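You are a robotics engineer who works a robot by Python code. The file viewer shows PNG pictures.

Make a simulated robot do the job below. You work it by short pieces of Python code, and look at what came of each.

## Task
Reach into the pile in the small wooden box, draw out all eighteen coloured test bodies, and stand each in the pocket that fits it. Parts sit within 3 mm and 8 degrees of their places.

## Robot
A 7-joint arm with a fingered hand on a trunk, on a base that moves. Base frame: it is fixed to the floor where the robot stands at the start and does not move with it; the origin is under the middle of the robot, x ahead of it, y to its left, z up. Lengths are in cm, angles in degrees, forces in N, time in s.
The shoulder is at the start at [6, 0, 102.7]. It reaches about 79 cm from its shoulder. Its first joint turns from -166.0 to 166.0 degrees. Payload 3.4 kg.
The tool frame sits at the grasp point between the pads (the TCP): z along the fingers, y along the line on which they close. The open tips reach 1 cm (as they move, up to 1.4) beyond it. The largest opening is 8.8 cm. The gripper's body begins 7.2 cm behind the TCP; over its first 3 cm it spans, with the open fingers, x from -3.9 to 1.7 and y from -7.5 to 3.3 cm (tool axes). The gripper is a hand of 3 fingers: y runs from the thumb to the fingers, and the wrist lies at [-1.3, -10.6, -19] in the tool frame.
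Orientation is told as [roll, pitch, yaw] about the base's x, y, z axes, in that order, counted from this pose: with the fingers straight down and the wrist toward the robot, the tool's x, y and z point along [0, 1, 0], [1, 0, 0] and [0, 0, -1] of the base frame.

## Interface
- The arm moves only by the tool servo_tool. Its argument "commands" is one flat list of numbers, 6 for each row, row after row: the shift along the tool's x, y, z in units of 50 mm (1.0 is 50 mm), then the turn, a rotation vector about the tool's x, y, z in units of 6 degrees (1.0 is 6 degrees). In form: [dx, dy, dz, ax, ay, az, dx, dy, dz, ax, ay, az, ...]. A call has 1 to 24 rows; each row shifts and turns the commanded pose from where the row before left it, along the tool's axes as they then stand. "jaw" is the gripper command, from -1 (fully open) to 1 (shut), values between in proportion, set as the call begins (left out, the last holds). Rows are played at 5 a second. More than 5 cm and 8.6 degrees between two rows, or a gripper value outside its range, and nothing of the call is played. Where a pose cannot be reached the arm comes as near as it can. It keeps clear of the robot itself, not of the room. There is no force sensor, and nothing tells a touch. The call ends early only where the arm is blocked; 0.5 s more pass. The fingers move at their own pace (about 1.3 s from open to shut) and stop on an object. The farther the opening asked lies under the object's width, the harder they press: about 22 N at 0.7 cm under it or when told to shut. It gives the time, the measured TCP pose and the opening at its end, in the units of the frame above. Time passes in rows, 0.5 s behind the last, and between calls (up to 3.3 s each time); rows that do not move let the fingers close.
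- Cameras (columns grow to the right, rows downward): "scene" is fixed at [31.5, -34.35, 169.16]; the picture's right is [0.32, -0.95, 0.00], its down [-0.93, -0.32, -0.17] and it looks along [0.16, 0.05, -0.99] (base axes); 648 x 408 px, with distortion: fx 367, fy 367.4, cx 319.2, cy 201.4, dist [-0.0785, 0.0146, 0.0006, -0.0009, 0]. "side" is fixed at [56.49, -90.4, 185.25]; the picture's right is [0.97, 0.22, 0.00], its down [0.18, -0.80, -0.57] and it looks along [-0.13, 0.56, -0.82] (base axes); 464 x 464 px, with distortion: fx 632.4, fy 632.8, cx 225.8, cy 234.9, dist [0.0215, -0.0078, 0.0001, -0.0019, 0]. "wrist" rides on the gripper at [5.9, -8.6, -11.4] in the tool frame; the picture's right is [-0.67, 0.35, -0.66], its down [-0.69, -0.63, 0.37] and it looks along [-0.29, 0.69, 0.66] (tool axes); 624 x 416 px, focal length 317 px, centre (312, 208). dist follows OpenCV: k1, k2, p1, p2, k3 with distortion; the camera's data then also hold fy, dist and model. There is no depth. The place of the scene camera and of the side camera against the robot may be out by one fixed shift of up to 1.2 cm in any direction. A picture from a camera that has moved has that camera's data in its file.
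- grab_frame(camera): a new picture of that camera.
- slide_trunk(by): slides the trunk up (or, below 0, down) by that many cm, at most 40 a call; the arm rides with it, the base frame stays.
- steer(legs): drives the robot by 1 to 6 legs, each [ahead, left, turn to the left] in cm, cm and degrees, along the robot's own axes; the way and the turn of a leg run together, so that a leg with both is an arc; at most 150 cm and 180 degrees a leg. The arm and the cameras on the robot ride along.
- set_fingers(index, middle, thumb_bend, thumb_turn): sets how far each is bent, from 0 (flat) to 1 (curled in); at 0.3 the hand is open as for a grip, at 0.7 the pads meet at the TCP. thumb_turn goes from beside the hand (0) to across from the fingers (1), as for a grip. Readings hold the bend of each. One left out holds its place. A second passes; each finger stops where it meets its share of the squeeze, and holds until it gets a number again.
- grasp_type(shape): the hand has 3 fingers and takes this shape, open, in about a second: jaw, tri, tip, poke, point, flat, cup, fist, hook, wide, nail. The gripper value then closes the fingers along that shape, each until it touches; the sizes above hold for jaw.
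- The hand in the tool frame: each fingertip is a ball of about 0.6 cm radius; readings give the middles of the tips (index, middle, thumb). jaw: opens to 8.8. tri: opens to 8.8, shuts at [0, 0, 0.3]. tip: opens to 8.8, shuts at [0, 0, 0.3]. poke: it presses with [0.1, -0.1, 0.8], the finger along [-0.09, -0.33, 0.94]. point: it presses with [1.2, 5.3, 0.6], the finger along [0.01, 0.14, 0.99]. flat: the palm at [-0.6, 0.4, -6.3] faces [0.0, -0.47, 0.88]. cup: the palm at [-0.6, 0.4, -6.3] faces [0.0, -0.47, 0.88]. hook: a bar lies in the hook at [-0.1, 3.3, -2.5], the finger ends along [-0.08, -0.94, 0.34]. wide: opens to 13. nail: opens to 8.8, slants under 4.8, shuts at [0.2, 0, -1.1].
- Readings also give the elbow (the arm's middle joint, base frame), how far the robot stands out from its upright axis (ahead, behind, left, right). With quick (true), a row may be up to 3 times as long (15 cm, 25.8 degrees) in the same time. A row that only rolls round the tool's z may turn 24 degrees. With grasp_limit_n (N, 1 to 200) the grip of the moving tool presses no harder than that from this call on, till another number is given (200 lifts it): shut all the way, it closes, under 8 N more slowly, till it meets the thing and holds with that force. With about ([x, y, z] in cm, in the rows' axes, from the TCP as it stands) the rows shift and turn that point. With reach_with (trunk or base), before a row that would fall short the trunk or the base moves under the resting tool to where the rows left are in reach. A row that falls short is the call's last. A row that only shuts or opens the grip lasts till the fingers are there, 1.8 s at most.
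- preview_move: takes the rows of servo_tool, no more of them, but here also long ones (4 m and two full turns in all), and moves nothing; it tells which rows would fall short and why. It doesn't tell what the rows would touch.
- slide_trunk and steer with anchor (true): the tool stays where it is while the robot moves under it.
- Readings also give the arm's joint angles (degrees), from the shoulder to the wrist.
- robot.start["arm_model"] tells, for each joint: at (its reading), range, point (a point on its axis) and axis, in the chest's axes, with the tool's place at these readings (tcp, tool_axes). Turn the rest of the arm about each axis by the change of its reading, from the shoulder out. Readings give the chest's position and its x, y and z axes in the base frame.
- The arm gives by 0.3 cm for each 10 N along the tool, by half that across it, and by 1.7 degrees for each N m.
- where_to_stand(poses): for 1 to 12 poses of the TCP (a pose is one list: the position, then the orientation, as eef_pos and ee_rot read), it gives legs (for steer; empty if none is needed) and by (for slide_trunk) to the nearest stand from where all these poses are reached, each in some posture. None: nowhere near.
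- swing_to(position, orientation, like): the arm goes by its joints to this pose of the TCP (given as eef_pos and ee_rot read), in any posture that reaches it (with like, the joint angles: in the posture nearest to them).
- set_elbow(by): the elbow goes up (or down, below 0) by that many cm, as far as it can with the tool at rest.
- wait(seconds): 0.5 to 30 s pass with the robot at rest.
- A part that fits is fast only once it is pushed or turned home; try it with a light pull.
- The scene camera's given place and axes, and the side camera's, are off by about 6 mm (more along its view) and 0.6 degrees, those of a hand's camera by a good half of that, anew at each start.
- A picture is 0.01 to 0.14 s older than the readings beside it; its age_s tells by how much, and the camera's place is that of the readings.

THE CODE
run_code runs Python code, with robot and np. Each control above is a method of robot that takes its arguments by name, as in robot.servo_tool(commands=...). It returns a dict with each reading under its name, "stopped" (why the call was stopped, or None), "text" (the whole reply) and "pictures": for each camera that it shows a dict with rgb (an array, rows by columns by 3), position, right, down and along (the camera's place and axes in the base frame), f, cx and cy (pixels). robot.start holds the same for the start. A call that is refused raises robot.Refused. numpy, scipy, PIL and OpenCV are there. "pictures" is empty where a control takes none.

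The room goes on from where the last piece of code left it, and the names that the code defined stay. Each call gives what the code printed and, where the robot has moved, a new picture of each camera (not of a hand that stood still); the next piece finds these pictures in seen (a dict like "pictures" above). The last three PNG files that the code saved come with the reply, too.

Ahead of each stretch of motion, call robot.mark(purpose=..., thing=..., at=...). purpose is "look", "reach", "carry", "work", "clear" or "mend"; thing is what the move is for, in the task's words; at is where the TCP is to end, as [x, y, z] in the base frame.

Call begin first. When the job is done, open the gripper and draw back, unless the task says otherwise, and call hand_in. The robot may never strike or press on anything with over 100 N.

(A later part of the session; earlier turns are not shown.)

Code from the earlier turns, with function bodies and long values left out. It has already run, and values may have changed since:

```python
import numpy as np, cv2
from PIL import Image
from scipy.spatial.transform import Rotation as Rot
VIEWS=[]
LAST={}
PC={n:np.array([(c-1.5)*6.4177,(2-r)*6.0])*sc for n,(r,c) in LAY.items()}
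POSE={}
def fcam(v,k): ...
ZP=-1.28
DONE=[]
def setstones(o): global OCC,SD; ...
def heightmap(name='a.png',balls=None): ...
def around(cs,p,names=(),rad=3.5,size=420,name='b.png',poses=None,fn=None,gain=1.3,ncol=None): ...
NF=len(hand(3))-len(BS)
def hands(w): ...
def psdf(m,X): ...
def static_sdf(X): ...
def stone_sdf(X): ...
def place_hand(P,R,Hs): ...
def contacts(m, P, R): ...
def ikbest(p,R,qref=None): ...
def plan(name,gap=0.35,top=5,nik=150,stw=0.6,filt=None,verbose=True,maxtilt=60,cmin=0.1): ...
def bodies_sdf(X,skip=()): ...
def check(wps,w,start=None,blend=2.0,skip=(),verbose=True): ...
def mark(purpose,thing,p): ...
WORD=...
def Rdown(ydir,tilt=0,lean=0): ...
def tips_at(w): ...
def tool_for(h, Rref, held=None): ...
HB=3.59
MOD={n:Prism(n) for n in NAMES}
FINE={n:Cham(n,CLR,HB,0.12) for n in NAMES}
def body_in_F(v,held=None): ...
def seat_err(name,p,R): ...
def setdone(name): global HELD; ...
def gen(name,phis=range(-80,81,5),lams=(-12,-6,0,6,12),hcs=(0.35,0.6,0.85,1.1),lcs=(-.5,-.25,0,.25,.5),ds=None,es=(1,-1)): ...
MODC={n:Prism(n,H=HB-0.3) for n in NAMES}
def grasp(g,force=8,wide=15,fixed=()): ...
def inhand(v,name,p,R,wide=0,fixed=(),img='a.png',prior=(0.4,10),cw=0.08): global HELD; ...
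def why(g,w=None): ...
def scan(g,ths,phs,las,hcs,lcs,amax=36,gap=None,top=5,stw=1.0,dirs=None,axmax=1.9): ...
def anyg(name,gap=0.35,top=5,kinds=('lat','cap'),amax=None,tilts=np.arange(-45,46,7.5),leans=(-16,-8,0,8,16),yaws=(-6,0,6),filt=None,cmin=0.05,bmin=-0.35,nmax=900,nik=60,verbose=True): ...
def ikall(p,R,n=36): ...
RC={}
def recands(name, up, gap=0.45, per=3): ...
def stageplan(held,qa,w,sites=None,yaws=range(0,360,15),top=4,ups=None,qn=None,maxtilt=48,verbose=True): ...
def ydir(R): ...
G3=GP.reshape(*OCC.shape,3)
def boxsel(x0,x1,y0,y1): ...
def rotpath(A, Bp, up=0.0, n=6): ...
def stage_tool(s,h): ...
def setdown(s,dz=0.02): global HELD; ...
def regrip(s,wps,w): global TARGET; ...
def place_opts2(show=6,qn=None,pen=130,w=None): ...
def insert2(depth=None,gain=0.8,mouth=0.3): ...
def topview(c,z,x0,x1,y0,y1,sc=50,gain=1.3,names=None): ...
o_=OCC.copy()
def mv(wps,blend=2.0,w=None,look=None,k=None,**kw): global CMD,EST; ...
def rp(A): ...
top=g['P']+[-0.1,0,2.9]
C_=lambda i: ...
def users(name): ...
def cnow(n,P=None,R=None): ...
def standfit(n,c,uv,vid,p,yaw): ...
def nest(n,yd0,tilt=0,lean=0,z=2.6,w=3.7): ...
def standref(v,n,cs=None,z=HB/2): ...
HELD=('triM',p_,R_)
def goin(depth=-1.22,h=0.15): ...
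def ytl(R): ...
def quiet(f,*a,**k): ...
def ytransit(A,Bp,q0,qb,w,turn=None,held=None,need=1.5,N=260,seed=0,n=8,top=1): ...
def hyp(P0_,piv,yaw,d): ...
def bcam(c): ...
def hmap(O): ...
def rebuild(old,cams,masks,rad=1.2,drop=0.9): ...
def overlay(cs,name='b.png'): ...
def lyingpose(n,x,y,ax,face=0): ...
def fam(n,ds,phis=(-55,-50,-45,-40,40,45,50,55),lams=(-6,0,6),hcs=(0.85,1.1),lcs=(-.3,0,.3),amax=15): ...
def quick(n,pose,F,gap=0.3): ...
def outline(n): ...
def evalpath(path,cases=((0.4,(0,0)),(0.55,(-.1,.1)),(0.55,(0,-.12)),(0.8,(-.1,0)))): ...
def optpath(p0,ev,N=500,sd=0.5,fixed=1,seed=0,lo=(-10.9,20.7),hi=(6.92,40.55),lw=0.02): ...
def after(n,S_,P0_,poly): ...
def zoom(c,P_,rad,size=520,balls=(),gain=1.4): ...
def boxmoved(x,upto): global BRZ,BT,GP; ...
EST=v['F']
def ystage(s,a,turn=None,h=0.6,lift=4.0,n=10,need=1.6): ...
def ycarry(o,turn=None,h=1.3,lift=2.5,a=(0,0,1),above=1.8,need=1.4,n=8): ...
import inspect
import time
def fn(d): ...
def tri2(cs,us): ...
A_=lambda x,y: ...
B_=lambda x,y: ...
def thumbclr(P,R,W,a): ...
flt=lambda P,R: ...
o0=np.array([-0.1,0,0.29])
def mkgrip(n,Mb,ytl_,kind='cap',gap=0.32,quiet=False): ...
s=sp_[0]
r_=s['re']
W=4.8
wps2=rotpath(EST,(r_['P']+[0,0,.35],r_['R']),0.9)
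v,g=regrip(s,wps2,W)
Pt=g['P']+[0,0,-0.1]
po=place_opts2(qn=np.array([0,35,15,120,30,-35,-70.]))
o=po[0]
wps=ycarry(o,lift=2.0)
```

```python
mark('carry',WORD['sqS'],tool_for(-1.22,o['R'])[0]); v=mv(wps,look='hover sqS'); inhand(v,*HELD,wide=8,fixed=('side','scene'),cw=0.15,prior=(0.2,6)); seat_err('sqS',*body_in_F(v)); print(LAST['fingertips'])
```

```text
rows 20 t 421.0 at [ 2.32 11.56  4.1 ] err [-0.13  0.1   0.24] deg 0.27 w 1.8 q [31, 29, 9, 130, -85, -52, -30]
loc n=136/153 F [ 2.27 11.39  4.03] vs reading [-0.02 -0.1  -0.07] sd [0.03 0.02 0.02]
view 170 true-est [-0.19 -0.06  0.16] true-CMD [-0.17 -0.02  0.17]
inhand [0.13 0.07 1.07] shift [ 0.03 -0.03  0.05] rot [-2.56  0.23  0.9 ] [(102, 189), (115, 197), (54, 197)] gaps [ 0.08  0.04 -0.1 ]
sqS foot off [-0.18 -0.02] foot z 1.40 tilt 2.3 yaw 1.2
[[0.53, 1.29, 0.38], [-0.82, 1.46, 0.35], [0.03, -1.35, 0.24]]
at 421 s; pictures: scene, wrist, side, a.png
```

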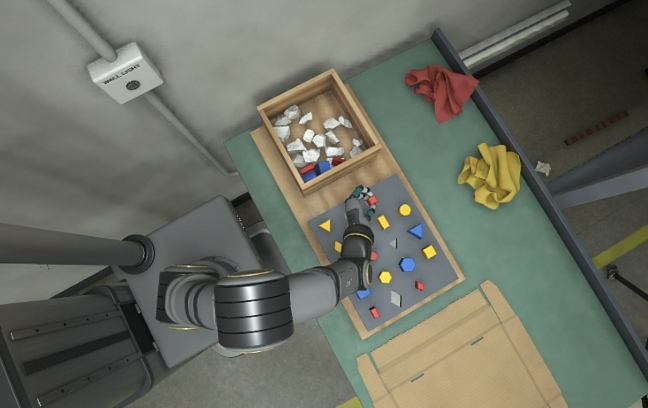

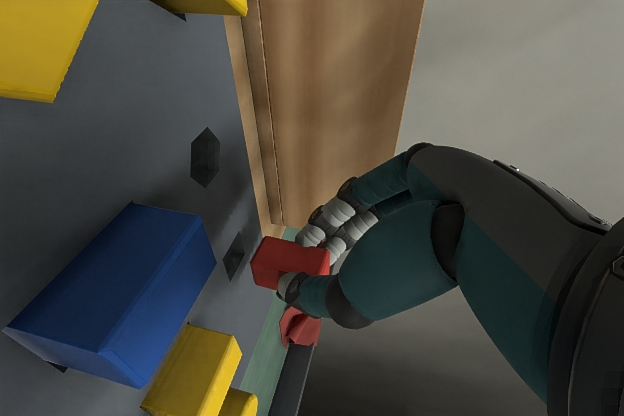

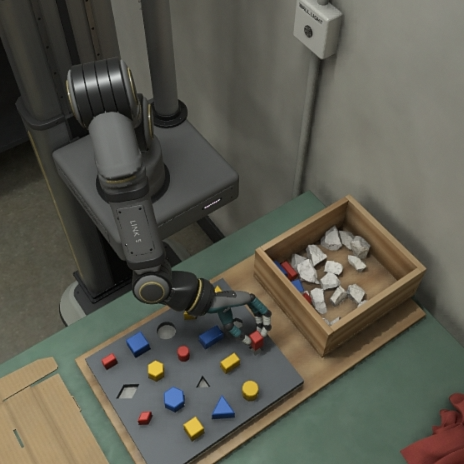

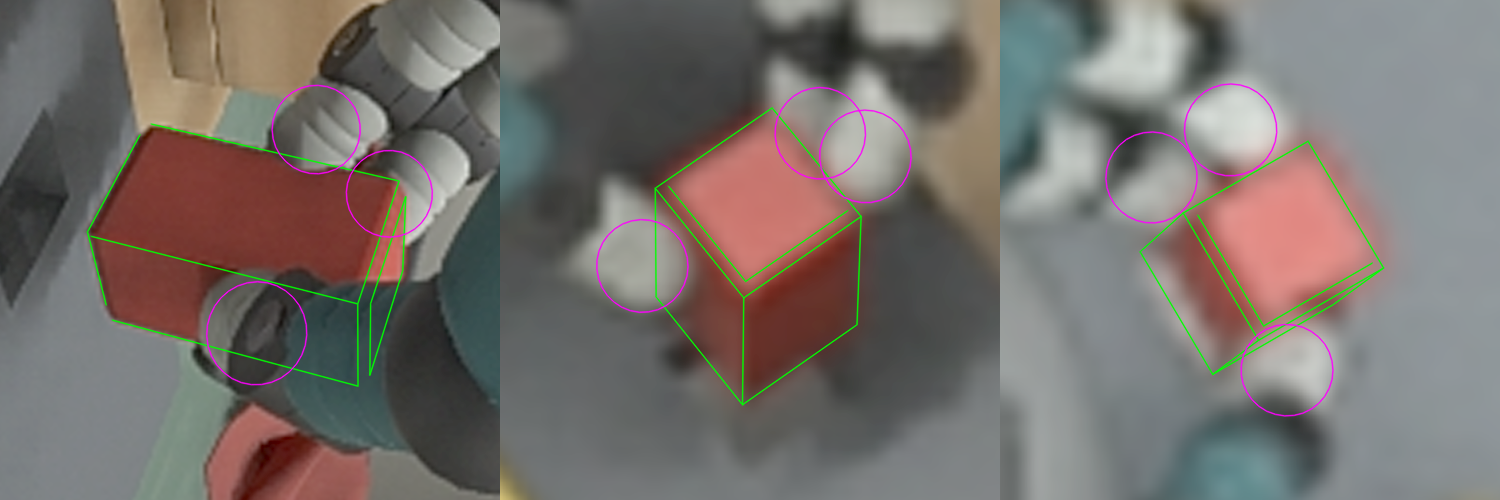

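```python
v=insert2()
```

```text
corr [ 0.17  0.14 -1.1 ] 2.6 deg
rows 3 t 422.0 at [ 2.52 11.8   2.71] err [ 0.09  0.27 -0.22] deg 0.36 w 1.8 q [30, 30, 10, 130, -82, -49, -34]
loc n=101/117 F [ 2.48 11.61  2.77] vs reading [ 0.03 -0.14 -0.01] sd [0.03 0.02 0.02]
view 171 true-est [-0.04 -0.18  0.06] true-CMD [-0.09  0.07 -0.02]
peek shift [-0.05  0.07  0.07] rot [ 0.45 -0.09  0.17] [(100, 189)] median px 0.18
sqS foot off [0.04 0.09] foot z 0.14 tilt 0.2 yaw 0.3
{'static': '0.36@19/20 s0', 'bodies': '1.33@18/20 s19', 'stones': '8.29@19/20 s3', 'held': [0.1, -0.4, -0.9, -1.2]}
rows 4 t 423.3 at [ 2.54 11.6   1.31] err [ 0.1   0.07 -0.1 ] deg 0.45 w 1.8 q [30, 33, 9, 130, -79, -49, -38]
loc n=77/83 F [ 2.5  11.43  1.45] vs reading [ 0.03 -0.14  0.07] sd [0.03 0.03 0.02]
view 172 true-est [ 0.06 -0.1   0.04] true-CMD [-0.01 -0.04  0.02]
peek shift [0.03 0.02 0.01] rot [ 0.41  2.39 -0.1 ] [(44, 189)] median px 0.32
sqS foot off [ 0.07 -0.1 ] foot z -1.18 tilt 0.2 yaw 0.1
at 423 s; pictures: scene, wrist, side, b.png
```

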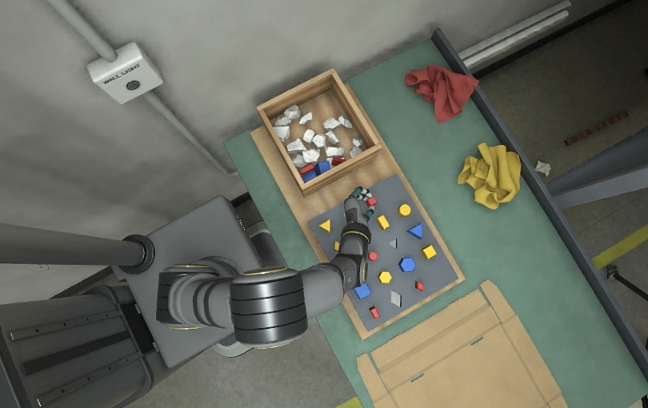

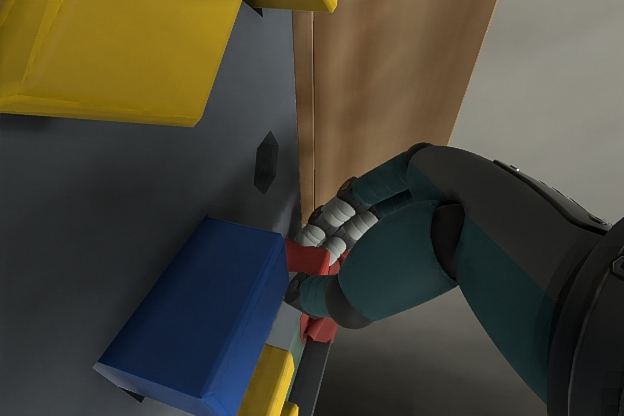

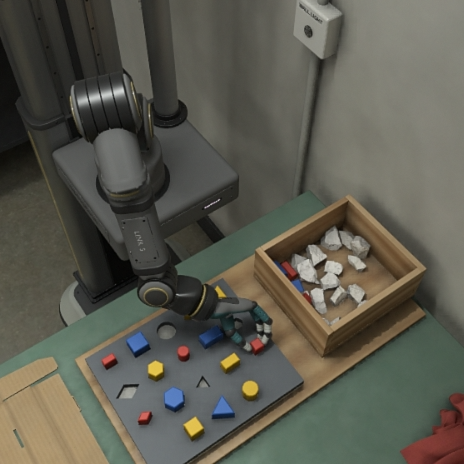

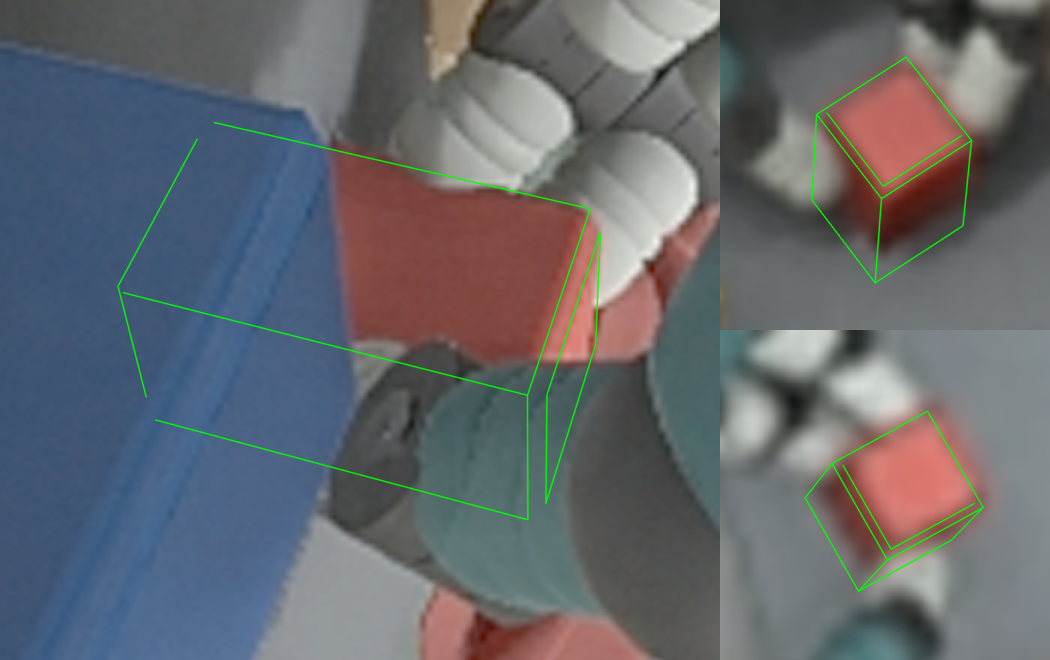

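```python
setdone('sqS')
X0=POSE['triS'][0]
for i in range(60,173):
    try:
        c=C_(i); u=c.proj(X0[None])[0]; cp=tobox(c.p); dep=(X0-c.p)@c.R[2]
        if dep>3 and 0<u[0]<450 and 0<u[1]<416 and cp[1]>20.5: print(i,VIEWS[i]['tag'],u.round(),np.round(cp,1))
    except Exception as e: pass
```

```text
71 pre cirS [122. 303.] [-1.6 23.4 19.4]
72 at cirS [155. 277.] [ 0.6 21.5 14.4]
73 grip [156. 276.] [ 0.6 21.4 14.3]
81 pre hexL [149. 340.] [-6.7 23.  19.1]
82 at hexL [196. 322.] [-7.2 20.5 13.2]
95 lift triL [159. 396.] [-9.6 24.1  9.5]
96 at triL [174. 380.] [-8.6 21.8  8.6]
97 grip [175. 379.] [-8.6 21.8  8.6]
98 lift triL [151. 368.] [-8.6 21.7  9.7]
99 at triL [160. 367.] [-7.3 21.3 10.2]
100 dragged triL [207. 413.] [-9.8 21.9 10.2]
101 dragged triL [201. 410.] [-9.5 21.8 10.2]
102 pre triL [378. 392.] [-6.  33.9 15.5]
103 at triL [417. 386.] [-6.3 33.8 12.4]
104 grip [418. 386.] [-6.3 33.8 12.3]
at 423 s; pictures: none, as the robot has not moved
```

```python
def fn(d): pass
around([C_(71),C_(72),C_(81)],POSE['triS'][0]+[-0.5,0.8,-0.5],['triS','rhL'],6,520,'a.png',gain=1.5)
around([C_(99),C_(102),C_(103)],POSE['triS'][0]+[-0.5,0.8,-0.5],['triS','rhL'],6,520,'b.png',gain=1.5)
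vv=VIEWS[161]; Image.fromarray(np.hstack([topview(bcam(fcam(vv,'scene')),0.5,-12,8,19.5,33,38),topview(bcam(fcam(vv,'side')),0.5,-12,8,19.5,33,38)])).save('c.png')
```

```text
at 423 s; pictures: a.png, b.png, c.png
```

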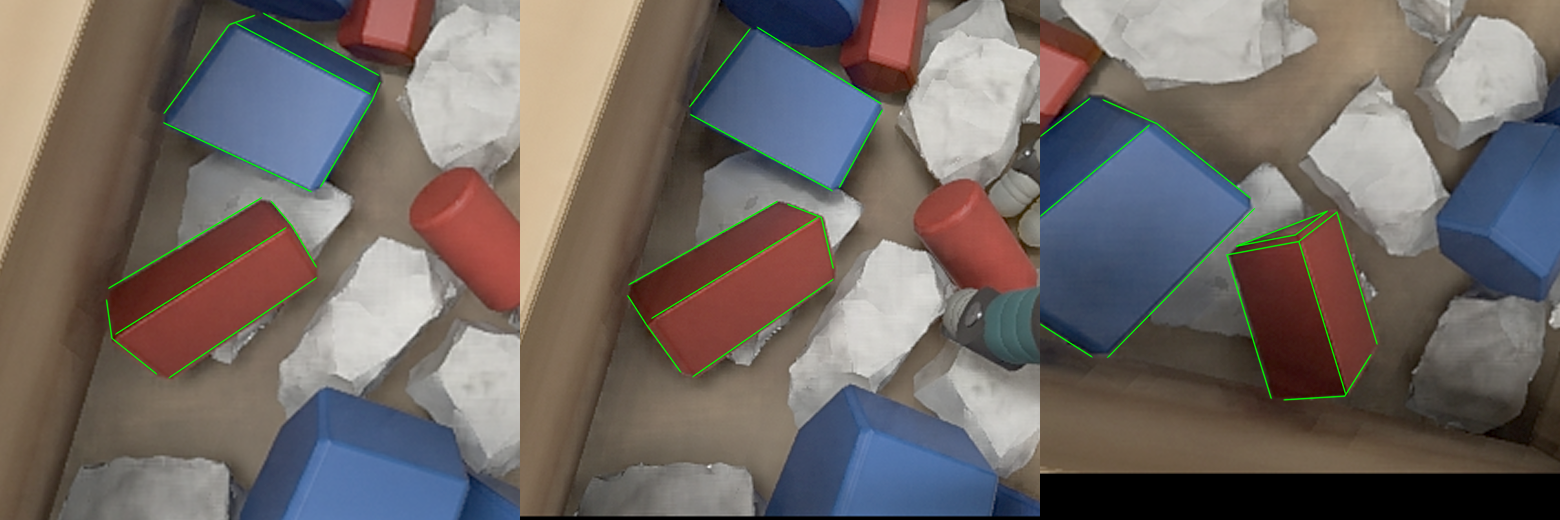

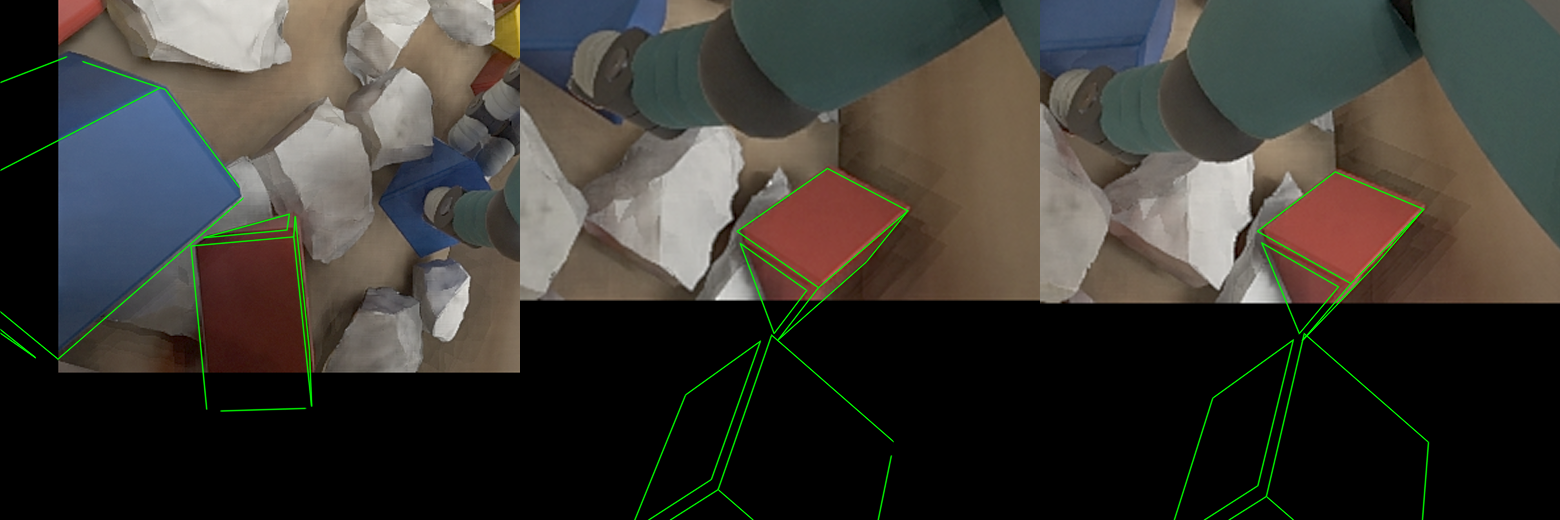

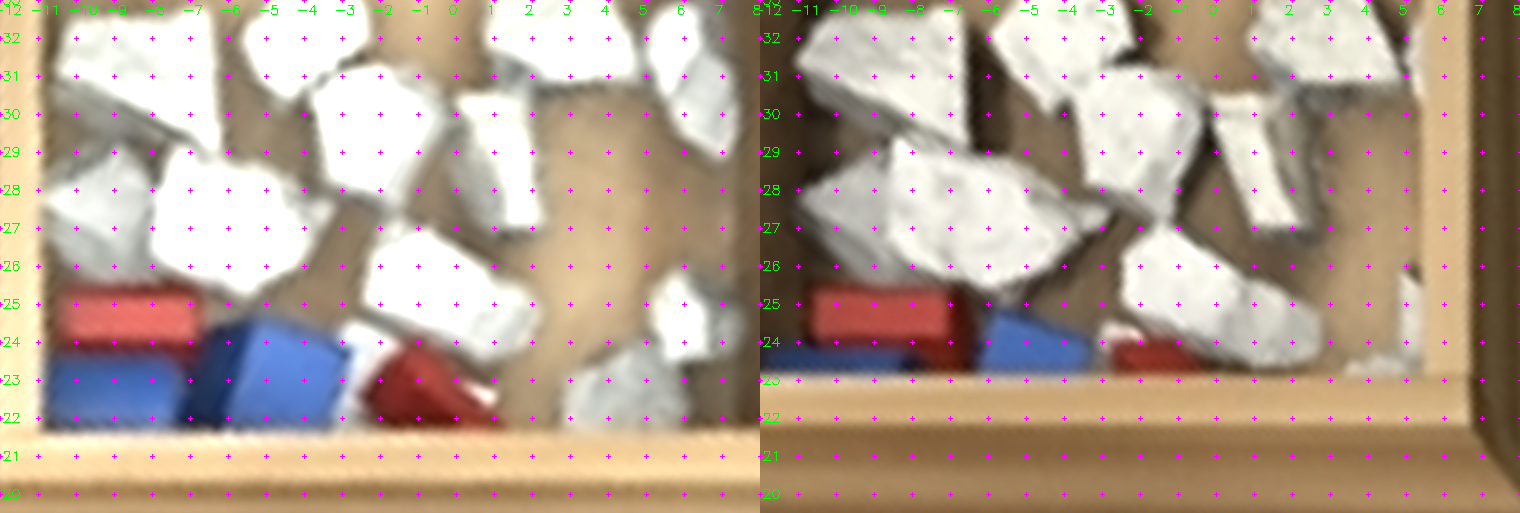

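```python
ims=[topview(bcam(C_(i)),0.3,-6,2.5,19.5,26.5,90,1.5) for i in (71,72,81,99)]
Image.fromarray(np.vstack([np.hstack(ims[:2]),np.hstack(ims[2:])])).save('a.png')
print(tobox(FINE['rhL'].V@POSE['rhL'][1].T+POSE['rhL'][0])[:0], tobox(MODC['rhL'].V@POSE['rhL'][1].T+POSE['rhL'][0]).round(2).tolist()); print(tobox(MODC['triS'].V@POSE['triS'][1].T+POSE['triS'][0]).round(2).tolist())
```

```text
    q=(tobox(X)-[GX[0],GY[0],GZ[0]])/GS; qc=np.clip(q,0,np.array(SD.shape)-1)
    return map_coordinates(SD,np.moveaxis(qc,-1,0),order=1)+np.linalg.norm(q-qc,axis=-1)*GS

[] [[-5.04, 20.69, -0.82], [-3.95, 20.43, 1.58], [-6.47, 21.23, 1.53], [-7.56, 21.49, -0.87], [-4.04, 23.83, -0.93], [-2.96, 23.57, 1.46], [-5.48, 24.37, 1.42], [-6.57, 24.63, -0.98]]
[[-1.03, 24.13, 0.54], [-2.72, 22.55, 0.32], [-2.04, 23.23, 2.43], [1.21, 21.72, 0.6], [-0.47, 20.15, 0.38], [0.21, 20.83, 2.49]]
at 423 s; pictures: a.png
```

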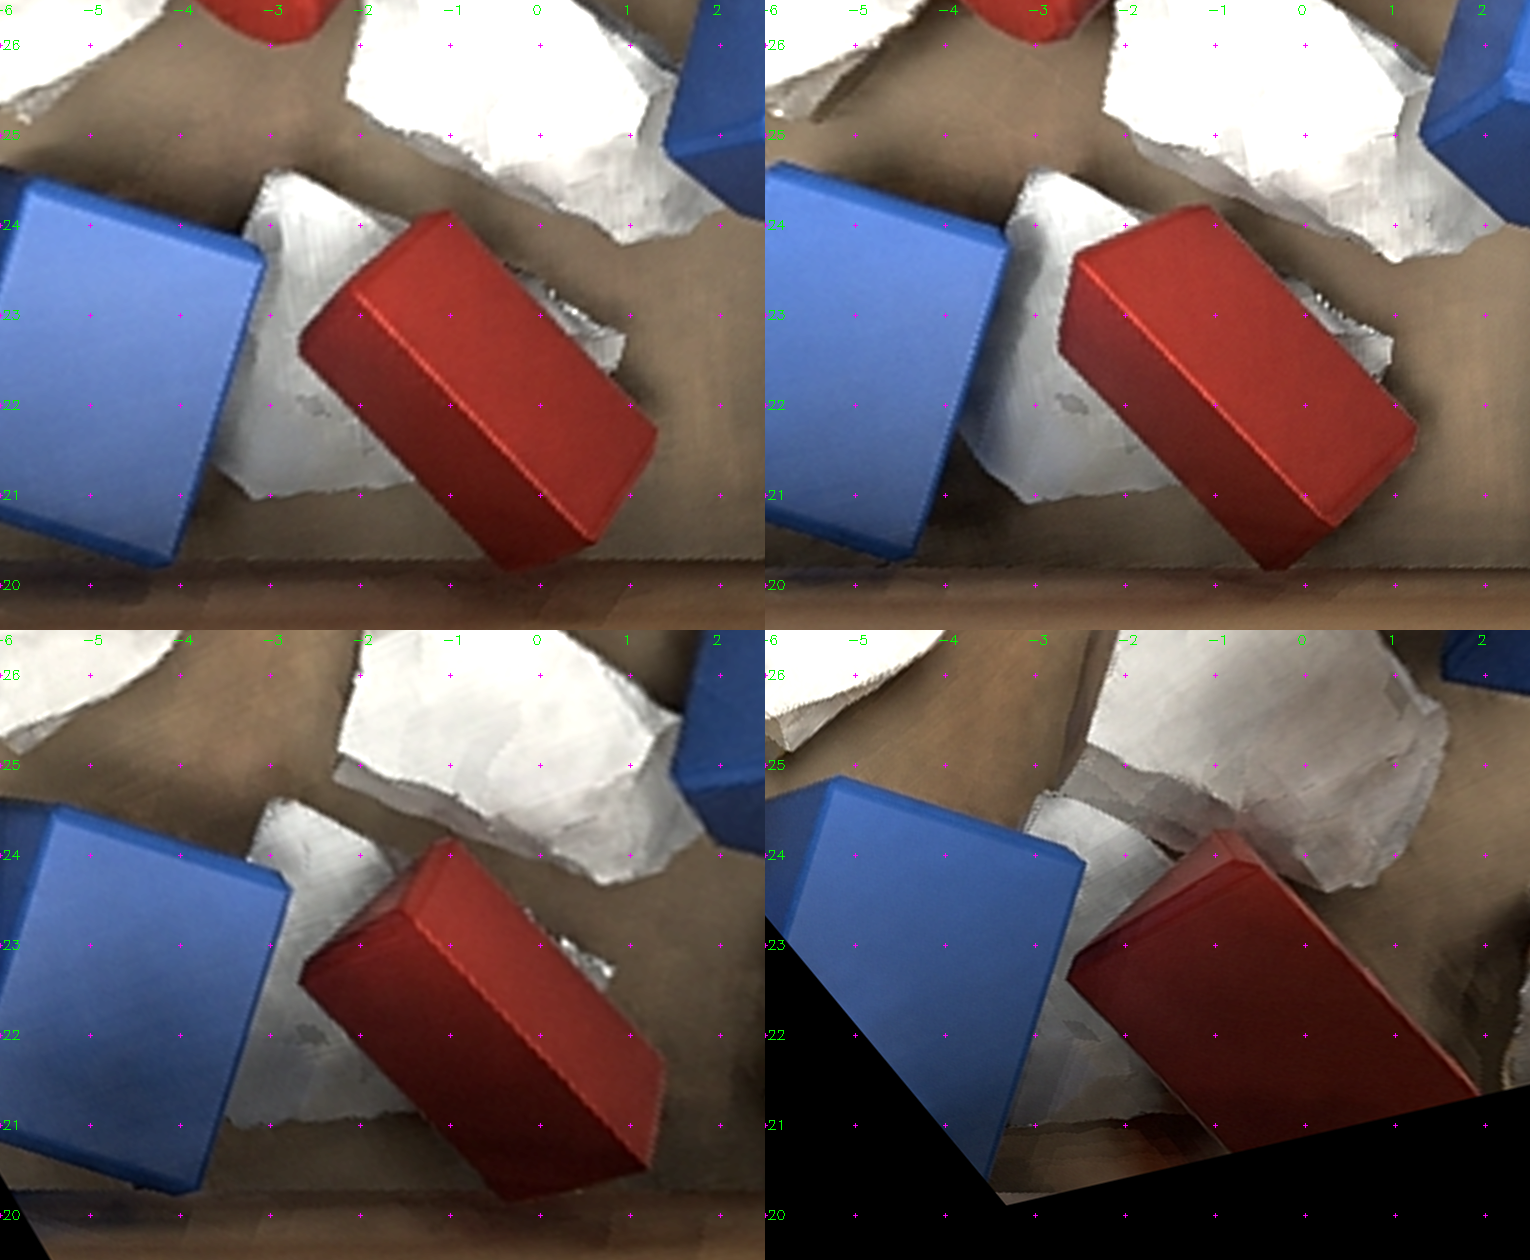

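```python
from matplotlib.path import Path as MPath
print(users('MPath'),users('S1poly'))
S1poly=np.array([(-2.85,24.65),(-1.4,24.05),(-0.2,23.5),(1.0,22.8),(0.9,22.3),(-0.3,21.4),(-1.3,21.1),(-3.2,20.95),(-3.95,21.7),(-3.7,23.0),(-3.3,24.0)])
def inpoly(poly): return MPath(poly).contains_points(G3[:,:,0,:2].reshape(-1,2)).reshape(G3.shape[:2])[:,:,None]
o_=OCC.copy(); o_[boxsel(-4.6,2.2,19,23.3)]=False; o_[boxsel(-4.6,-2.4,19,24.8)]=False; o_[inpoly(np.array([(-2.6,24.75),(0.6,23.6),(0.6,22),(-2.6,22)]))&(G3[...,2]>-9)]=False
top=0.3+0.07*np.clip(G3[...,0]+2.5,0,9)-0.7*np.clip(-3.1-G3[...,0],0,9); o_|=inpoly(S1poly)&(G3[...,2]<top)
Fpoly=np.array([(-2.45,24.85),(-2.35,26.4),(-1.2,27.15),(0.3,26.2),(2.1,25.0),(2.3,24.2),(1.7,23.6),(0.7,23.5),(-0.9,24.1)]); o_|=inpoly(Fpoly)&(G3[...,2]<0.7-0.3*np.clip(G3[...,0]-0.5,0,9))
OCC_old=OCC; setstones(o_); heightmap('a.png')
o=anyg('rhL',gap=0.25,top=6)
```

```text
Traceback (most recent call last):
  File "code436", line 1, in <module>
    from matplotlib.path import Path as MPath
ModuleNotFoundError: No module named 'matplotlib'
at 423 s; pictures: none, as the robot has not moved
```

```python
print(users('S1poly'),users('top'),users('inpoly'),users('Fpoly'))
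S1poly=np.array([(-2.85,24.65),(-1.4,24.05),(-0.2,23.5),(1.0,22.8),(0.9,22.3),(-0.3,21.4),(-1.3,21.1),(-3.2,20.95),(-3.95,21.7),(-3.7,23.0),(-3.3,24.0)])
def inpoly(poly):
    c=np.array(poly,np.float32).reshape(-1,1,2); return np.array([cv2.pointPolygonTest(c,(float(x),float(y)),False)>=0 for x,y in G3[:,:,0,:2].reshape(-1,2)]).reshape(G3.shape[:2])[:,:,None]
o_=OCC.copy(); o_[boxsel(-4.6,2.2,19,23.3)]=False; o_[boxsel(-4.6,-2.4,19,24.8)]=False; o_&=~inpoly([(-2.6,24.75),(0.6,23.6),(0.6,22),(-2.6,22)])
top_=0.3+0.07*np.clip(G3[...,0]+2.5,0,9)-0.7*np.clip(-3.1-G3[...,0],0,9); o_|=inpoly(S1poly)&(G3[...,2]<top_)
Fpoly=np.array([(-2.45,24.85),(-2.35,26.4),(-1.2,27.15),(0.3,26.2),(2.1,25.0),(2.3,24.2),(1.7,23.6),(0.7,23.5),(-0.9,24.1)]); o_|=inpoly(Fpoly)&(G3[...,2]<0.7-0.3*np.clip(G3[...,0]-0.5,0,9))
OCC_old=OCC; setstones(o_); heightmap('a.png')
o=anyg('rhL',gap=0.25,top=6)
```

```text
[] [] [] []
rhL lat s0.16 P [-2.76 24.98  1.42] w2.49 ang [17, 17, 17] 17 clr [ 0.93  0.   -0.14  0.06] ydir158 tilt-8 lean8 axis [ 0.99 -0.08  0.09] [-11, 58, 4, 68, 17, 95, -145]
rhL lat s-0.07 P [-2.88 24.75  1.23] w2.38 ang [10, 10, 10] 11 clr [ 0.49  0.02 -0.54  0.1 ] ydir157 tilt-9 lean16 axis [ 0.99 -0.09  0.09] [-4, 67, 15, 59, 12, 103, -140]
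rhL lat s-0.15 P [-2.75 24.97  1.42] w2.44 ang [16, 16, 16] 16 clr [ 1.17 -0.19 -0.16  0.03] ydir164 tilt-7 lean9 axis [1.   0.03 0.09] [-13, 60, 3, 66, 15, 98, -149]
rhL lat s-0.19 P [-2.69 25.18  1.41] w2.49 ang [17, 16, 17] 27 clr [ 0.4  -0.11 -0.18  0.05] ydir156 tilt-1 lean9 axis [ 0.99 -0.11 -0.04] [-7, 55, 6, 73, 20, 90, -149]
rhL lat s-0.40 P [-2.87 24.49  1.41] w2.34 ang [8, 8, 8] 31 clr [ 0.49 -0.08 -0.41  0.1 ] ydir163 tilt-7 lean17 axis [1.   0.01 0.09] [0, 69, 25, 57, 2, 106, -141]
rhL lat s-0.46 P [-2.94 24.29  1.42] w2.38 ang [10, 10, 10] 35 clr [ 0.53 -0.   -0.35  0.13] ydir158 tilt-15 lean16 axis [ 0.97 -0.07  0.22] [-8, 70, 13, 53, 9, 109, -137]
at 423 s; pictures: a.png
```

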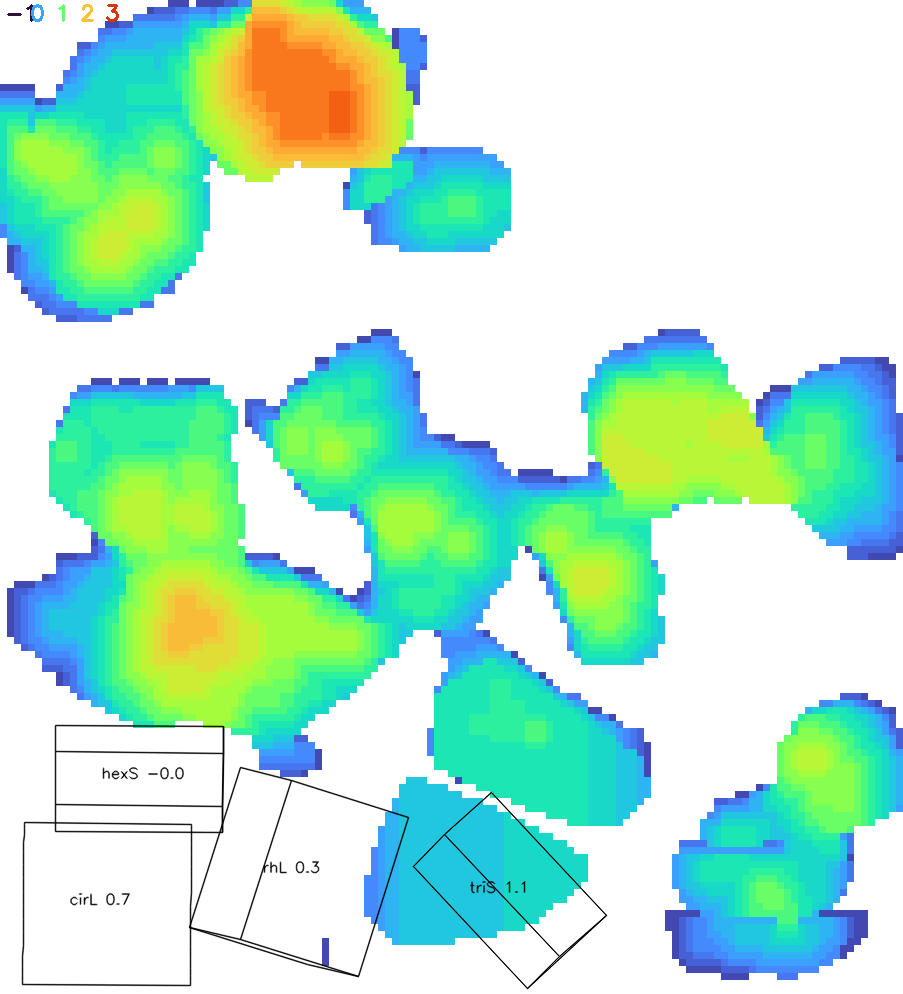

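```python
gs_=[]
for g_ in (o[0],o[2],o[3],o[5]): gs_+=gopt(g_,top=1,sp=0.25,sr=6,N=2000,iters=4,stw=1.5,a0=14,mg=0.25,offw=0.03)
for h_ in gs_:
    gf,gt=h_['gaps']; Po=h_['P']+h_['R'][:,1]*(gf-gt)/2; why(dict(h_,P=Po),h_['w']+gf+gt); print('   open',tobox(Po+tips_at(h_['w']+gf+gt)@h_['R'].T).round(2).tolist(),'body',h_['C'].round(2).tolist())
```

```text
(0.18, 0.5) rhL lat s0.95 P [-2.7  25.    1.58] w2.66 ang [23, 21, 23] 29 clr [0.56 0.2  0.16 0.35] ydir152 tilt-7 lean4 axis [ 0.98 -0.19  0.07] [-9, 53, 6, 75, 18, 87, -141]
(0.18, 0.5) rhL lat s0.94 P [-2.71 25.    1.57] w2.65 ang [23, 22, 23] 26 clr [0.55 0.17 0.15 0.37] ydir152 tilt-6 lean4 axis [ 0.98 -0.18  0.06] [-9, 53, 6, 76, 18, 87, -143]
(0.18, 0.5) rhL lat s0.96 P [-2.7  24.97  1.59] w2.64 ang [23, 22, 23] 30 clr [0.47 0.2  0.16 0.38] ydir152 tilt-6 lean4 axis [ 0.98 -0.18  0.05] [-9, 53, 6, 76, 18, 87, -143]
(0.18, 0.5) rhL lat s0.94 P [-2.7  24.97  1.59] w2.65 ang [23, 23, 23] 31 clr [0.66 0.2  0.17 0.35] ydir152 tilt-8 lean4 axis [ 0.98 -0.18  0.1 ] [-10, 54, 5, 74, 17, 89, -140]
   static 0.56 back 0.0 sphere 21 [ 0.66 23.73  5.38];   bodies 0.20 back 0.0 sphere 2 [-0.61 23.79  1.11];   self 0.08 back 0.0 sphere 1 [-4.2  26.79  1.36];   stones 0.16 back 0.0 sphere 2 [-0.61 23.79  1.11]; a [0.12 0.07 0.99]
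   open [[-6.79, 23.38, 1.5], [-6.2, 24.65, 1.36], [-2.58, 21.61, 1.11]] body [[-1.76, -0.52, -0.24], [-1.71, -0.6, -1.68], [0.57, 2.42, 0.0]]
   static 0.55 back 0.0 sphere 21 [ 0.63 23.73  5.39];   bodies 0.17 back 0.0 sphere 3 [-5.72 25.96  2.37];   self 0.09 back 0.0 sphere 1 [-4.23 26.77  1.36];   stones 0.15 back 0.0 sphere 2 [-0.59 23.82  1.11]; a [0.11 0.06 0.99]
   open [[-6.8, 23.35, 1.48], [-6.22, 24.63, 1.36], [-2.57, 21.65, 1.11]] body [[-1.75, -0.55, -0.22], [-1.71, -0.6, -1.65], [0.58, 2.41, -0.03]]
   static 0.47 back 0.0 sphere 21 [ 0.64 23.65  5.39];   bodies 0.20 back 0.0 sphere 3 [-5.7  25.96  2.42];   self 0.09 back 0.0 sphere 1 [-4.21 26.76  1.4 ];   stones 0.16 back 0.0 sphere 2 [-0.6  23.78  1.11]; a [0.11 0.05 0.99]
   open [[-6.79, 23.34, 1.52], [-6.2, 24.62, 1.4], [-2.58, 21.61, 1.11]] body [[-1.77, -0.51, -0.21], [-1.74, -0.56, -1.65], [0.57, 2.42, 0.01]]
   static 0.66 back 0.0 sphere 21 [ 0.72 23.84  5.37];   bodies 0.20 back 0.0 sphere 2 [-0.6  23.78  1.12];   self 0.08 back 0.0 sphere 1 [-4.22 26.74  1.35];   stones 0.17 back 0.0 sphere 2 [-0.6  23.78  1.12]; a [0.13 0.09 0.99]
   open [[-6.8, 23.33, 1.53], [-6.22, 24.6, 1.35], [-2.58, 21.61, 1.12]] body [[-1.78, -0.5, -0.19], [-1.71, -0.61, -1.63], [0.57, 2.43, 0.01]]
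at 423 s; pictures: none, as the robot has not moved
```

```python
def gsearch(n,M0,y0,gaps=(0.2,0.2),sp=(0.3,0.3,0.2),sr=(4,6,4),N=4000,iters=5,cb0=0.03,co0=0.02,cs0=0.15,mg=0.2,aw_=0.5,seed=0,ad=(0,0,1.),top=3,kind='lat',skip=(),filt=None,wb=1.0,ws=1.0):
    m=MODC[n]; p,Rb=POSE[n]; rs=np.random.default_rng(seed); X=np.r_[frombox(M0),y0][None]; sd=np.r_[sp,sr]; gf,gt=gaps; ad=np.array(ad)/np.linalg.norm(ad); B0=Rdown(0,0,0)
    for it in range(iters):
        Y=X[rs.integers(len(X),size=N)]+rs.normal(0,1,(N,6))*sd*0.65**it; Y[:len(X)]=X; R=B0@Rot.from_euler('ZYX',Y[:,3:]*[-1,1,1],degrees=True).as_matrix(); Rbb=Rb.T@R
        Pb,w,a,C,y=contacts(m,(Y[:,:3]-R@o0-p)@Rb,Rbb); P=Pb@Rb.T+p; k=(a.max(1)<45)&(np.abs(y[:,0]-y[:,1])<0.45)&(w>0.6)
        if filt is not None: k&=filt(P,R)
        Y,P,R,Rbb,Pb,w,a,C,y=[x[k] for x in(Y,P,R,Rbb,Pb,w,a,C,y)]; am=a.max(1)
        for dx in([1,0,0],[-1,0,0],[0,0,1],[0,0,-1]): am=np.maximum(am,contacts(m,Pb+Rbb@(np.array(dx)*mg),Rbb)[2].max(1))
        W=w+gf+gt; Po=P+R[:,:,1]*(gf-gt)/2; Hs=hands(W); c=np.full((len(P),4),9.)
        for s_ in(0,.6,1.3,2.5,4.2):
            Xh=place_hand(Po+ad*s_,R,Hs); r=Hs[...,3]; st=static_sdf(Xh)-r
            c=np.minimum(c,np.c_[np.minimum(st[:,:NF].min(1),st[:,NF:].min(1)-0.3),(bodies_sdf(Xh[:,:NF],(n,)+tuple(skip))-r[:,:NF]).min(1),(stone_sdf(Xh[:,:NF])-r[:,:NF]).min(1),(psdf(MOD[n],(Xh[:,:NF]-p)@Rb)-r[:,:NF]).min(1)])
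        sc=-a.max(1)-aw_*(am-a.max(1))-80*np.clip(cs0-c[:,0],0,9)-wb*50*np.clip(cb0-c[:,1],0,9)-ws*50*np.clip(co0-c[:,2],0,9)-50*np.clip(0.03-c[:,3],0,9)-8*np.abs(y[:,0]-y[:,1]); o=np.argsort(-sc); X=np.c_[(P+R@o0)[o[:25]],Y[o[:25],3:]]
    out=[]
    for j in o[:top]:
        h=dict(name=n,kind=kind,P=Po[j],Pc=P[j],R=R[j],w=w[j],W=W[j],gap=(gf+gt)/2,gaps=gaps,an=a[j],aw=am[j],C=C[j],a=ad,clr=c[j],score=sc[j],T=Rb,pose=(p,Rb),ytl=Y[j,3:]); h['qa']=ikbest(h['P'],h['R'])[0]; out.append(h)
        print('s%.1f'%sc[j],'ytl',Y[j,3:].round(),'w%.2f'%w[j],'ang',a[j].round(),'%.0f'%am[j],'clr',c[j].round(2),'tips',tobox(Po[j]+tips_at(W[j])@R[j].T).round(2).tolist(),None if h['qa'] is None else h['qa'].round().astype(int).tolist())
    return out
print(ytl(o[0]['R']))
for gp in ((0.15,0.15),(0.2,0.3)):
    gg=gsearch('rhL',tobox(o[0]['P']+o[0]['R']@o0),ytl(o[0]['R']),gaps=gp,top=2,ad=(0.1,0.05,1))
```

```text
[158.97   7.71  -8.35]
s-20.8 ytl [158.   4.  -6.] w2.53 ang [19. 19. 19.] 20 clr [0.78 0.03 0.12 0.02] tips [[-6.72, 23.16, 1.55], [-6.26, 24.49, 1.48], [-2.81, 22.08, 1.07]] [-10, 55, 5, 73, 17, 90, -148]
s-20.8 ytl [158.   4.  -6.] w2.53 ang [19. 19. 19.] 20 clr [0.83 0.03 0.12 0.02] tips [[-6.72, 23.19, 1.55], [-6.26, 24.52, 1.47], [-2.8, 22.1, 1.07]] [-10, 55, 5, 73, 17, 90, -148]
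s-19.5 ytl [157.   3.  -7.] w2.51 ang [18. 18. 18.] 18 clr [0.6  0.03 0.02 0.12] tips [[-6.78, 23.18, 1.55], [-6.3, 24.5, 1.5], [-2.73, 21.96, 0.97]] [-9, 55, 6, 73, 18, 91, -148]
s-19.6 ytl [158.   4.  -7.] w2.52 ang [19. 19. 19.] 19 clr [0.68 0.03 0.03 0.13] tips [[-6.79, 23.15, 1.55], [-6.32, 24.48, 1.48], [-2.73, 21.96, 0.99]] [-9, 56, 5, 72, 18, 91, -147]
at 423 s; pictures: none, as the robot has not moved
```

```python
g=gg[0]; hg=('rhL',g['R'].T@(POSE['rhL'][0]-g['Pc']),g['R'].T@POSE['rhL'][1])
t=time.time(); sp_=stageplan(hg,g['qa'],g['w'],sites=[(9.6,11.6),(10.0,12.0),(9.6,-11.8),(-6.2,2.8),(0,2.9),(6.2,2.8),(-6.2,-2.9)],qn=np.array([-5,45,15,100,30,60,-130.]),top=8); print(time.time()-t)
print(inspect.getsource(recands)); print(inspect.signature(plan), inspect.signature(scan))
```

```text
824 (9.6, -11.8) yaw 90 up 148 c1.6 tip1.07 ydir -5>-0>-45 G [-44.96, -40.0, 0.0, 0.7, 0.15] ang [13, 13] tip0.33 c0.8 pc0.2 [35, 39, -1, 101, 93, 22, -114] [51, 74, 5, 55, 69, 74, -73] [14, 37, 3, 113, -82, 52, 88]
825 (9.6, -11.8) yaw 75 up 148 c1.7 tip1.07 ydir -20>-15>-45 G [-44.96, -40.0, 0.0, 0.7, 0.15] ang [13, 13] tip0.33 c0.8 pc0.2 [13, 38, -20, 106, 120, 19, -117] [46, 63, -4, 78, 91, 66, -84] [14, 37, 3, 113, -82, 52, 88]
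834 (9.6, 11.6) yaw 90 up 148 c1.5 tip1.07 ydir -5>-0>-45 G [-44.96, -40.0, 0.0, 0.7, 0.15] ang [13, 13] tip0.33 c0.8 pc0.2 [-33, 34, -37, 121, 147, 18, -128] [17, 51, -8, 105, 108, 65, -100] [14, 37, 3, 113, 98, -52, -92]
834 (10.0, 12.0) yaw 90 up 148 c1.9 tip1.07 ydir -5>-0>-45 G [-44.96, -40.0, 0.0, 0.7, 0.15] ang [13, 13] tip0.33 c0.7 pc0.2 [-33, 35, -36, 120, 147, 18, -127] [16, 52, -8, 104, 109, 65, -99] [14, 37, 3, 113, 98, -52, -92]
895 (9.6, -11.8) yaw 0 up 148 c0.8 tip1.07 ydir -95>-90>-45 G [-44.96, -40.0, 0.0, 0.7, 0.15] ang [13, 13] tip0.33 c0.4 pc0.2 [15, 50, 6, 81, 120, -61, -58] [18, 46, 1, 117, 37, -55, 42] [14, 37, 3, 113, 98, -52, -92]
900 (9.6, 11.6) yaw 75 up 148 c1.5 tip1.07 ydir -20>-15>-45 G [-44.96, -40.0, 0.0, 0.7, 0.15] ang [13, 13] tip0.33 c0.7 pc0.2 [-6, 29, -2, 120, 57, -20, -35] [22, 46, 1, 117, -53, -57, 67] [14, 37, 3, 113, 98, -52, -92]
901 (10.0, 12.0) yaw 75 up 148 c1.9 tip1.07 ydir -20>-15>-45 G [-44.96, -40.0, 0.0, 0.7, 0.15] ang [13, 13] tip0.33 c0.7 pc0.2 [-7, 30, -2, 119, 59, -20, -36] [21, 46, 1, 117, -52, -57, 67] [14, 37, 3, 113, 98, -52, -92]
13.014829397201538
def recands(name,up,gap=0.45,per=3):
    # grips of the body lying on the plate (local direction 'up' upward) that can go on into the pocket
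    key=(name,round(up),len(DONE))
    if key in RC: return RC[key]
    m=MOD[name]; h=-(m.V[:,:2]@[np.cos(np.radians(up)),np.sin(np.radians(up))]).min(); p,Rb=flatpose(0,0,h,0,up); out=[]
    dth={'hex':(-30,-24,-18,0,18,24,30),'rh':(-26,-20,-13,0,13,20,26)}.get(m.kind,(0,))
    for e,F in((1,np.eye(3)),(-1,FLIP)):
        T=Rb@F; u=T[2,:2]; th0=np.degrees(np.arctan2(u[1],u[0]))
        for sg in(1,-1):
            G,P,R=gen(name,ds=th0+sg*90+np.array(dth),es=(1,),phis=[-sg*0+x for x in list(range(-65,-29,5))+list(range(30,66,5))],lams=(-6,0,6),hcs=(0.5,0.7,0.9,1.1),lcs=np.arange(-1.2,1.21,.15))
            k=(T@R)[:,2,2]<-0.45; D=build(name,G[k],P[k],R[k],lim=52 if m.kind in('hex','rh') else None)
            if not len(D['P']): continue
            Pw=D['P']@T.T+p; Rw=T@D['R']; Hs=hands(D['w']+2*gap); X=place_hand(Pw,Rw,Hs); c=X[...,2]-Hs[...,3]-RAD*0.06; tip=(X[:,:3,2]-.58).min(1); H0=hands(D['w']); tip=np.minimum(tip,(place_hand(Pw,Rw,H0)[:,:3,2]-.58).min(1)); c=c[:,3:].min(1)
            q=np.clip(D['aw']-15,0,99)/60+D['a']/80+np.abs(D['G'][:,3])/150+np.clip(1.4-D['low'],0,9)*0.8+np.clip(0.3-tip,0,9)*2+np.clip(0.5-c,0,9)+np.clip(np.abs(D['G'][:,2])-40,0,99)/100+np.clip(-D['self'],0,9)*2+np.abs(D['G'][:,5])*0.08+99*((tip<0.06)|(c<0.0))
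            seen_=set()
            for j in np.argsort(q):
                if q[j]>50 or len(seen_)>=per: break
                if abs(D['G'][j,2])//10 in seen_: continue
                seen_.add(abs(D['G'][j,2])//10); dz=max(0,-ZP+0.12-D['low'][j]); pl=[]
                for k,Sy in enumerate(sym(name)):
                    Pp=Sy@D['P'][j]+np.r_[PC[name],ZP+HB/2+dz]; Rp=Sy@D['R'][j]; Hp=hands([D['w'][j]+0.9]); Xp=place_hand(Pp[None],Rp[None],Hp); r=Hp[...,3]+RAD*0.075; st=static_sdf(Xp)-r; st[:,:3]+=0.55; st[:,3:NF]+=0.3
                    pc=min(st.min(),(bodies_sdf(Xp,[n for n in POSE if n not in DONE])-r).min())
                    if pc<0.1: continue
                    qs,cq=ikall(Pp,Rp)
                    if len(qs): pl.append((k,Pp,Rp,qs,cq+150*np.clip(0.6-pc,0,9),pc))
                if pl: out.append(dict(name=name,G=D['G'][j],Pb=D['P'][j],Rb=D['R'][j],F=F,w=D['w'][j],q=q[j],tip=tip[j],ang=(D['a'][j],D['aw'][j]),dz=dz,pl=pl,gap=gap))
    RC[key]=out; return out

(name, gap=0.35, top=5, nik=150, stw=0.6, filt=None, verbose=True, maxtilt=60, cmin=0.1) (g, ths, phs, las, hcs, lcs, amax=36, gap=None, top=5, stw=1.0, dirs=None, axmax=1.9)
at 423 s; pictures: none, as the robot has not moved
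```

```python
for key,rc in RC.items():
    if key[0]=='rhL' and key[2]==len(DONE):
        print(key)
        for r_ in rc: print('  G',r_['G'].round(1),'flip',r_['F'][2,2],'q%.2f'%r_['q'],'ang',np.round(r_['ang']),[(k,round(ydir(Rp)),'tilt%.0f'%np.degrees(np.arccos(-Rp[2,2])),'from%.0f'%np.degrees(np.arctan2(-Rp[1,2],-Rp[0,2])),round(pc,2),qs[cq.argmin()].round().astype(int).tolist()) for k,Pp,Rp,qs,cq,pc in r_['pl']])
print(MOD['rhL'].N[:4].round(2), PC['rhL'])
# all placements of a plain side grip, whatever their clearance
for th in (32,148,212,328):
  for ph in (-55,-45,45,55):
    G,P,R=gen('rhL',ds=[th],es=(1,),phis=[ph],lams=[0],hcs=[0.8],lcs=[0]); Pb,w,a,C,y=contacts(MODC['rhL'],P,R); Pp=Pb[0]+np.r_[PC['rhL'],ZP+HB/2]; Hp=hands([w[0]+0.9]); Xp=place_hand(Pp[None],R,Hp); r=Hp[...,3]; bd=(bodies_sdf(Xp,[n for n in POSE if n not in DONE])-r)[0]; st=(static_sdf(Xp)-r)[0]; qs,cq=ikall(Pp,R[0],48)
    print(th,ph,'from%.0f'%np.degrees(np.arctan2(-R[0][1,2],-R[0][0,2])),'bodies %.2f@%d static %.2f'%(bd.min(),bd.argmin(),st[3:].min()),[(qs[j].round().astype(int).tolist(),round(cq[j])) for j in np.argsort(cq)[:2]])
```

```text
('rhL', 148, 14)
  G [ 45.    1.  -30.   -6.    0.9   0.9] flip 1.0 q0.35 ang [17. 17.] [(1, -132, 'tilt31', 'from-33', np.float64(0.92), [19, 68, -8, 51, -24, 101, 103])]
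  G [135.    1.   45.    0.    1.1  -0.9] flip -1.0 q0.32 ang [13. 13.] [(1, -45, 'tilt45', 'from-135', np.float64(0.86), [60, 35, 3, 126, 111, 45, -100])]
  G [135.    1.   50.    0.    0.9  -0.9] flip -1.0 q0.33 ang [13. 13.] [(1, -45, 'tilt50', 'from-135', np.float64(0.61), [61, 38, 2, 124, 110, 51, -98])]
  G [135.    1.   60.    0.    0.9  -0.8] flip -1.0 q0.42 ang [13. 13.] [(1, -45, 'tilt60', 'from-135', np.float64(0.12), [62, 45, 0, 121, 109, 62, -94])]
  G [-45.    1.  -40.    0.    0.7   0.1] flip -1.0 q0.17 ang [13. 13.] [(0, -45, 'tilt40', 'from45', np.float64(0.17), [14, 37, 3, 113, -82, 52, 88])]
  G [-45.    1.  -35.    0.    0.7   0.3] flip -1.0 q0.19 ang [13. 13.] [(0, -45, 'tilt35', 'from45', np.float64(0.28), [16, 34, 3, 116, -83, 47, 90]), (1, 135, 'tilt35', 'from-135', np.float64(0.16), [43, 61, -8, 66, 32, 98, 156])]
[[ 0.85  0.53  0.  ]
 [-0.85  0.53  0.  ]
 [-0.85 -0.53  0.  ]
 [ 0.85 -0.53  0.  ]] [ -3.11 -11.64]
32 -55 from122 bodies -0.40@10 static 0.20 [([44, 32, 4, 141, 154, 55, 114], 66), ([44, 32, 4, 141, -26, -55, -66], 66)]
32 -45 from122 bodies 0.25@10 static 0.71 [([37, 27, -4, 138, 143, 44, 134], 32), ([37, 27, -4, 138, -37, -44, -46], 32)]
32 45 from-58 bodies -0.11@12 static 0.88 [([49, 69, -3, 57, 46, 94, -80], 35), ([49, 69, -3, 57, -134, -94, 100], 35)]
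32 55 from-58 bodies -0.31@12 static 0.61 [([57, 81, 17, 40, 30, 101, -65], 75), ([57, 81, 17, 40, -150, -101, 115], 75)]
148 -55 from-122 bodies 0.01@10 static 0.53 [([59, 78, 23, 44, 12, 112, 150], 204), ([56, 77, 15, 44, 18, 113, 148], 205)]
148 -45 from-122 bodies 0.24@4 static 0.71 [([56, 72, 20, 51, 9, 107, 155], 121), ([53, 71, 13, 51, 16, 107, 152], 121)]
148 45 from58 bodies 0.10@12 static 0.88 [([12, 74, -13, 47, -14, 108, -151], 137), ([9, 75, -20, 47, -8, 107, -154], 137)]
148 55 from58 bodies -0.32@18 static 0.61 [([8, 82, -20, 39, -13, 114, -148], 229), ([11, 82, -13, 39, 161, -114, 34], 230)]
212 -55 from-58 bodies 1.01@22 static 0.53 []
212 -45 from-58 bodies 1.31@22 static 0.71 []
212 45 from122 bodies -0.04@12 static 0.88 [([9, 42, 2, 111, -67, 64, -151], 1), ([9, 42, 2, 111, 113, -64, 29], 1)]
212 55 from122 bodies -0.32@12 static 0.61 [([6, 46, 1, 113, -74, 67, -136], 0), ([6, 46, 1, 113, 106, -67, 44], 0)]
328 -55 from58 bodies -0.39@70 static 0.53 [([8, 41, 1, 117, -95, 59, 87], 1), ([8, 41, 1, 117, 85, -59, -93], 1)]
328 -45 from58 bodies 0.07@4 static 0.71 [([13, 35, 2, 121, -97, 50, 91], 1), ([13, 35, 2, 121, 83, -50, -89], 1)]
328 45 from-122 bodies 1.52@22 static 0.88 [([55, 39, -3, 117, 95, 52, -92], 2), ([55, 39, -3, 117, -85, -52, 88], 2)]
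328 55 from-122 bodies 1.03@21 static 0.61 [([58, 46, -3, 113, 94, 61, -89], 2), ([58, 46, -3, 113, -86, -61, 91], 2)]
at 423 s; pictures: none, as the robot has not moved
```

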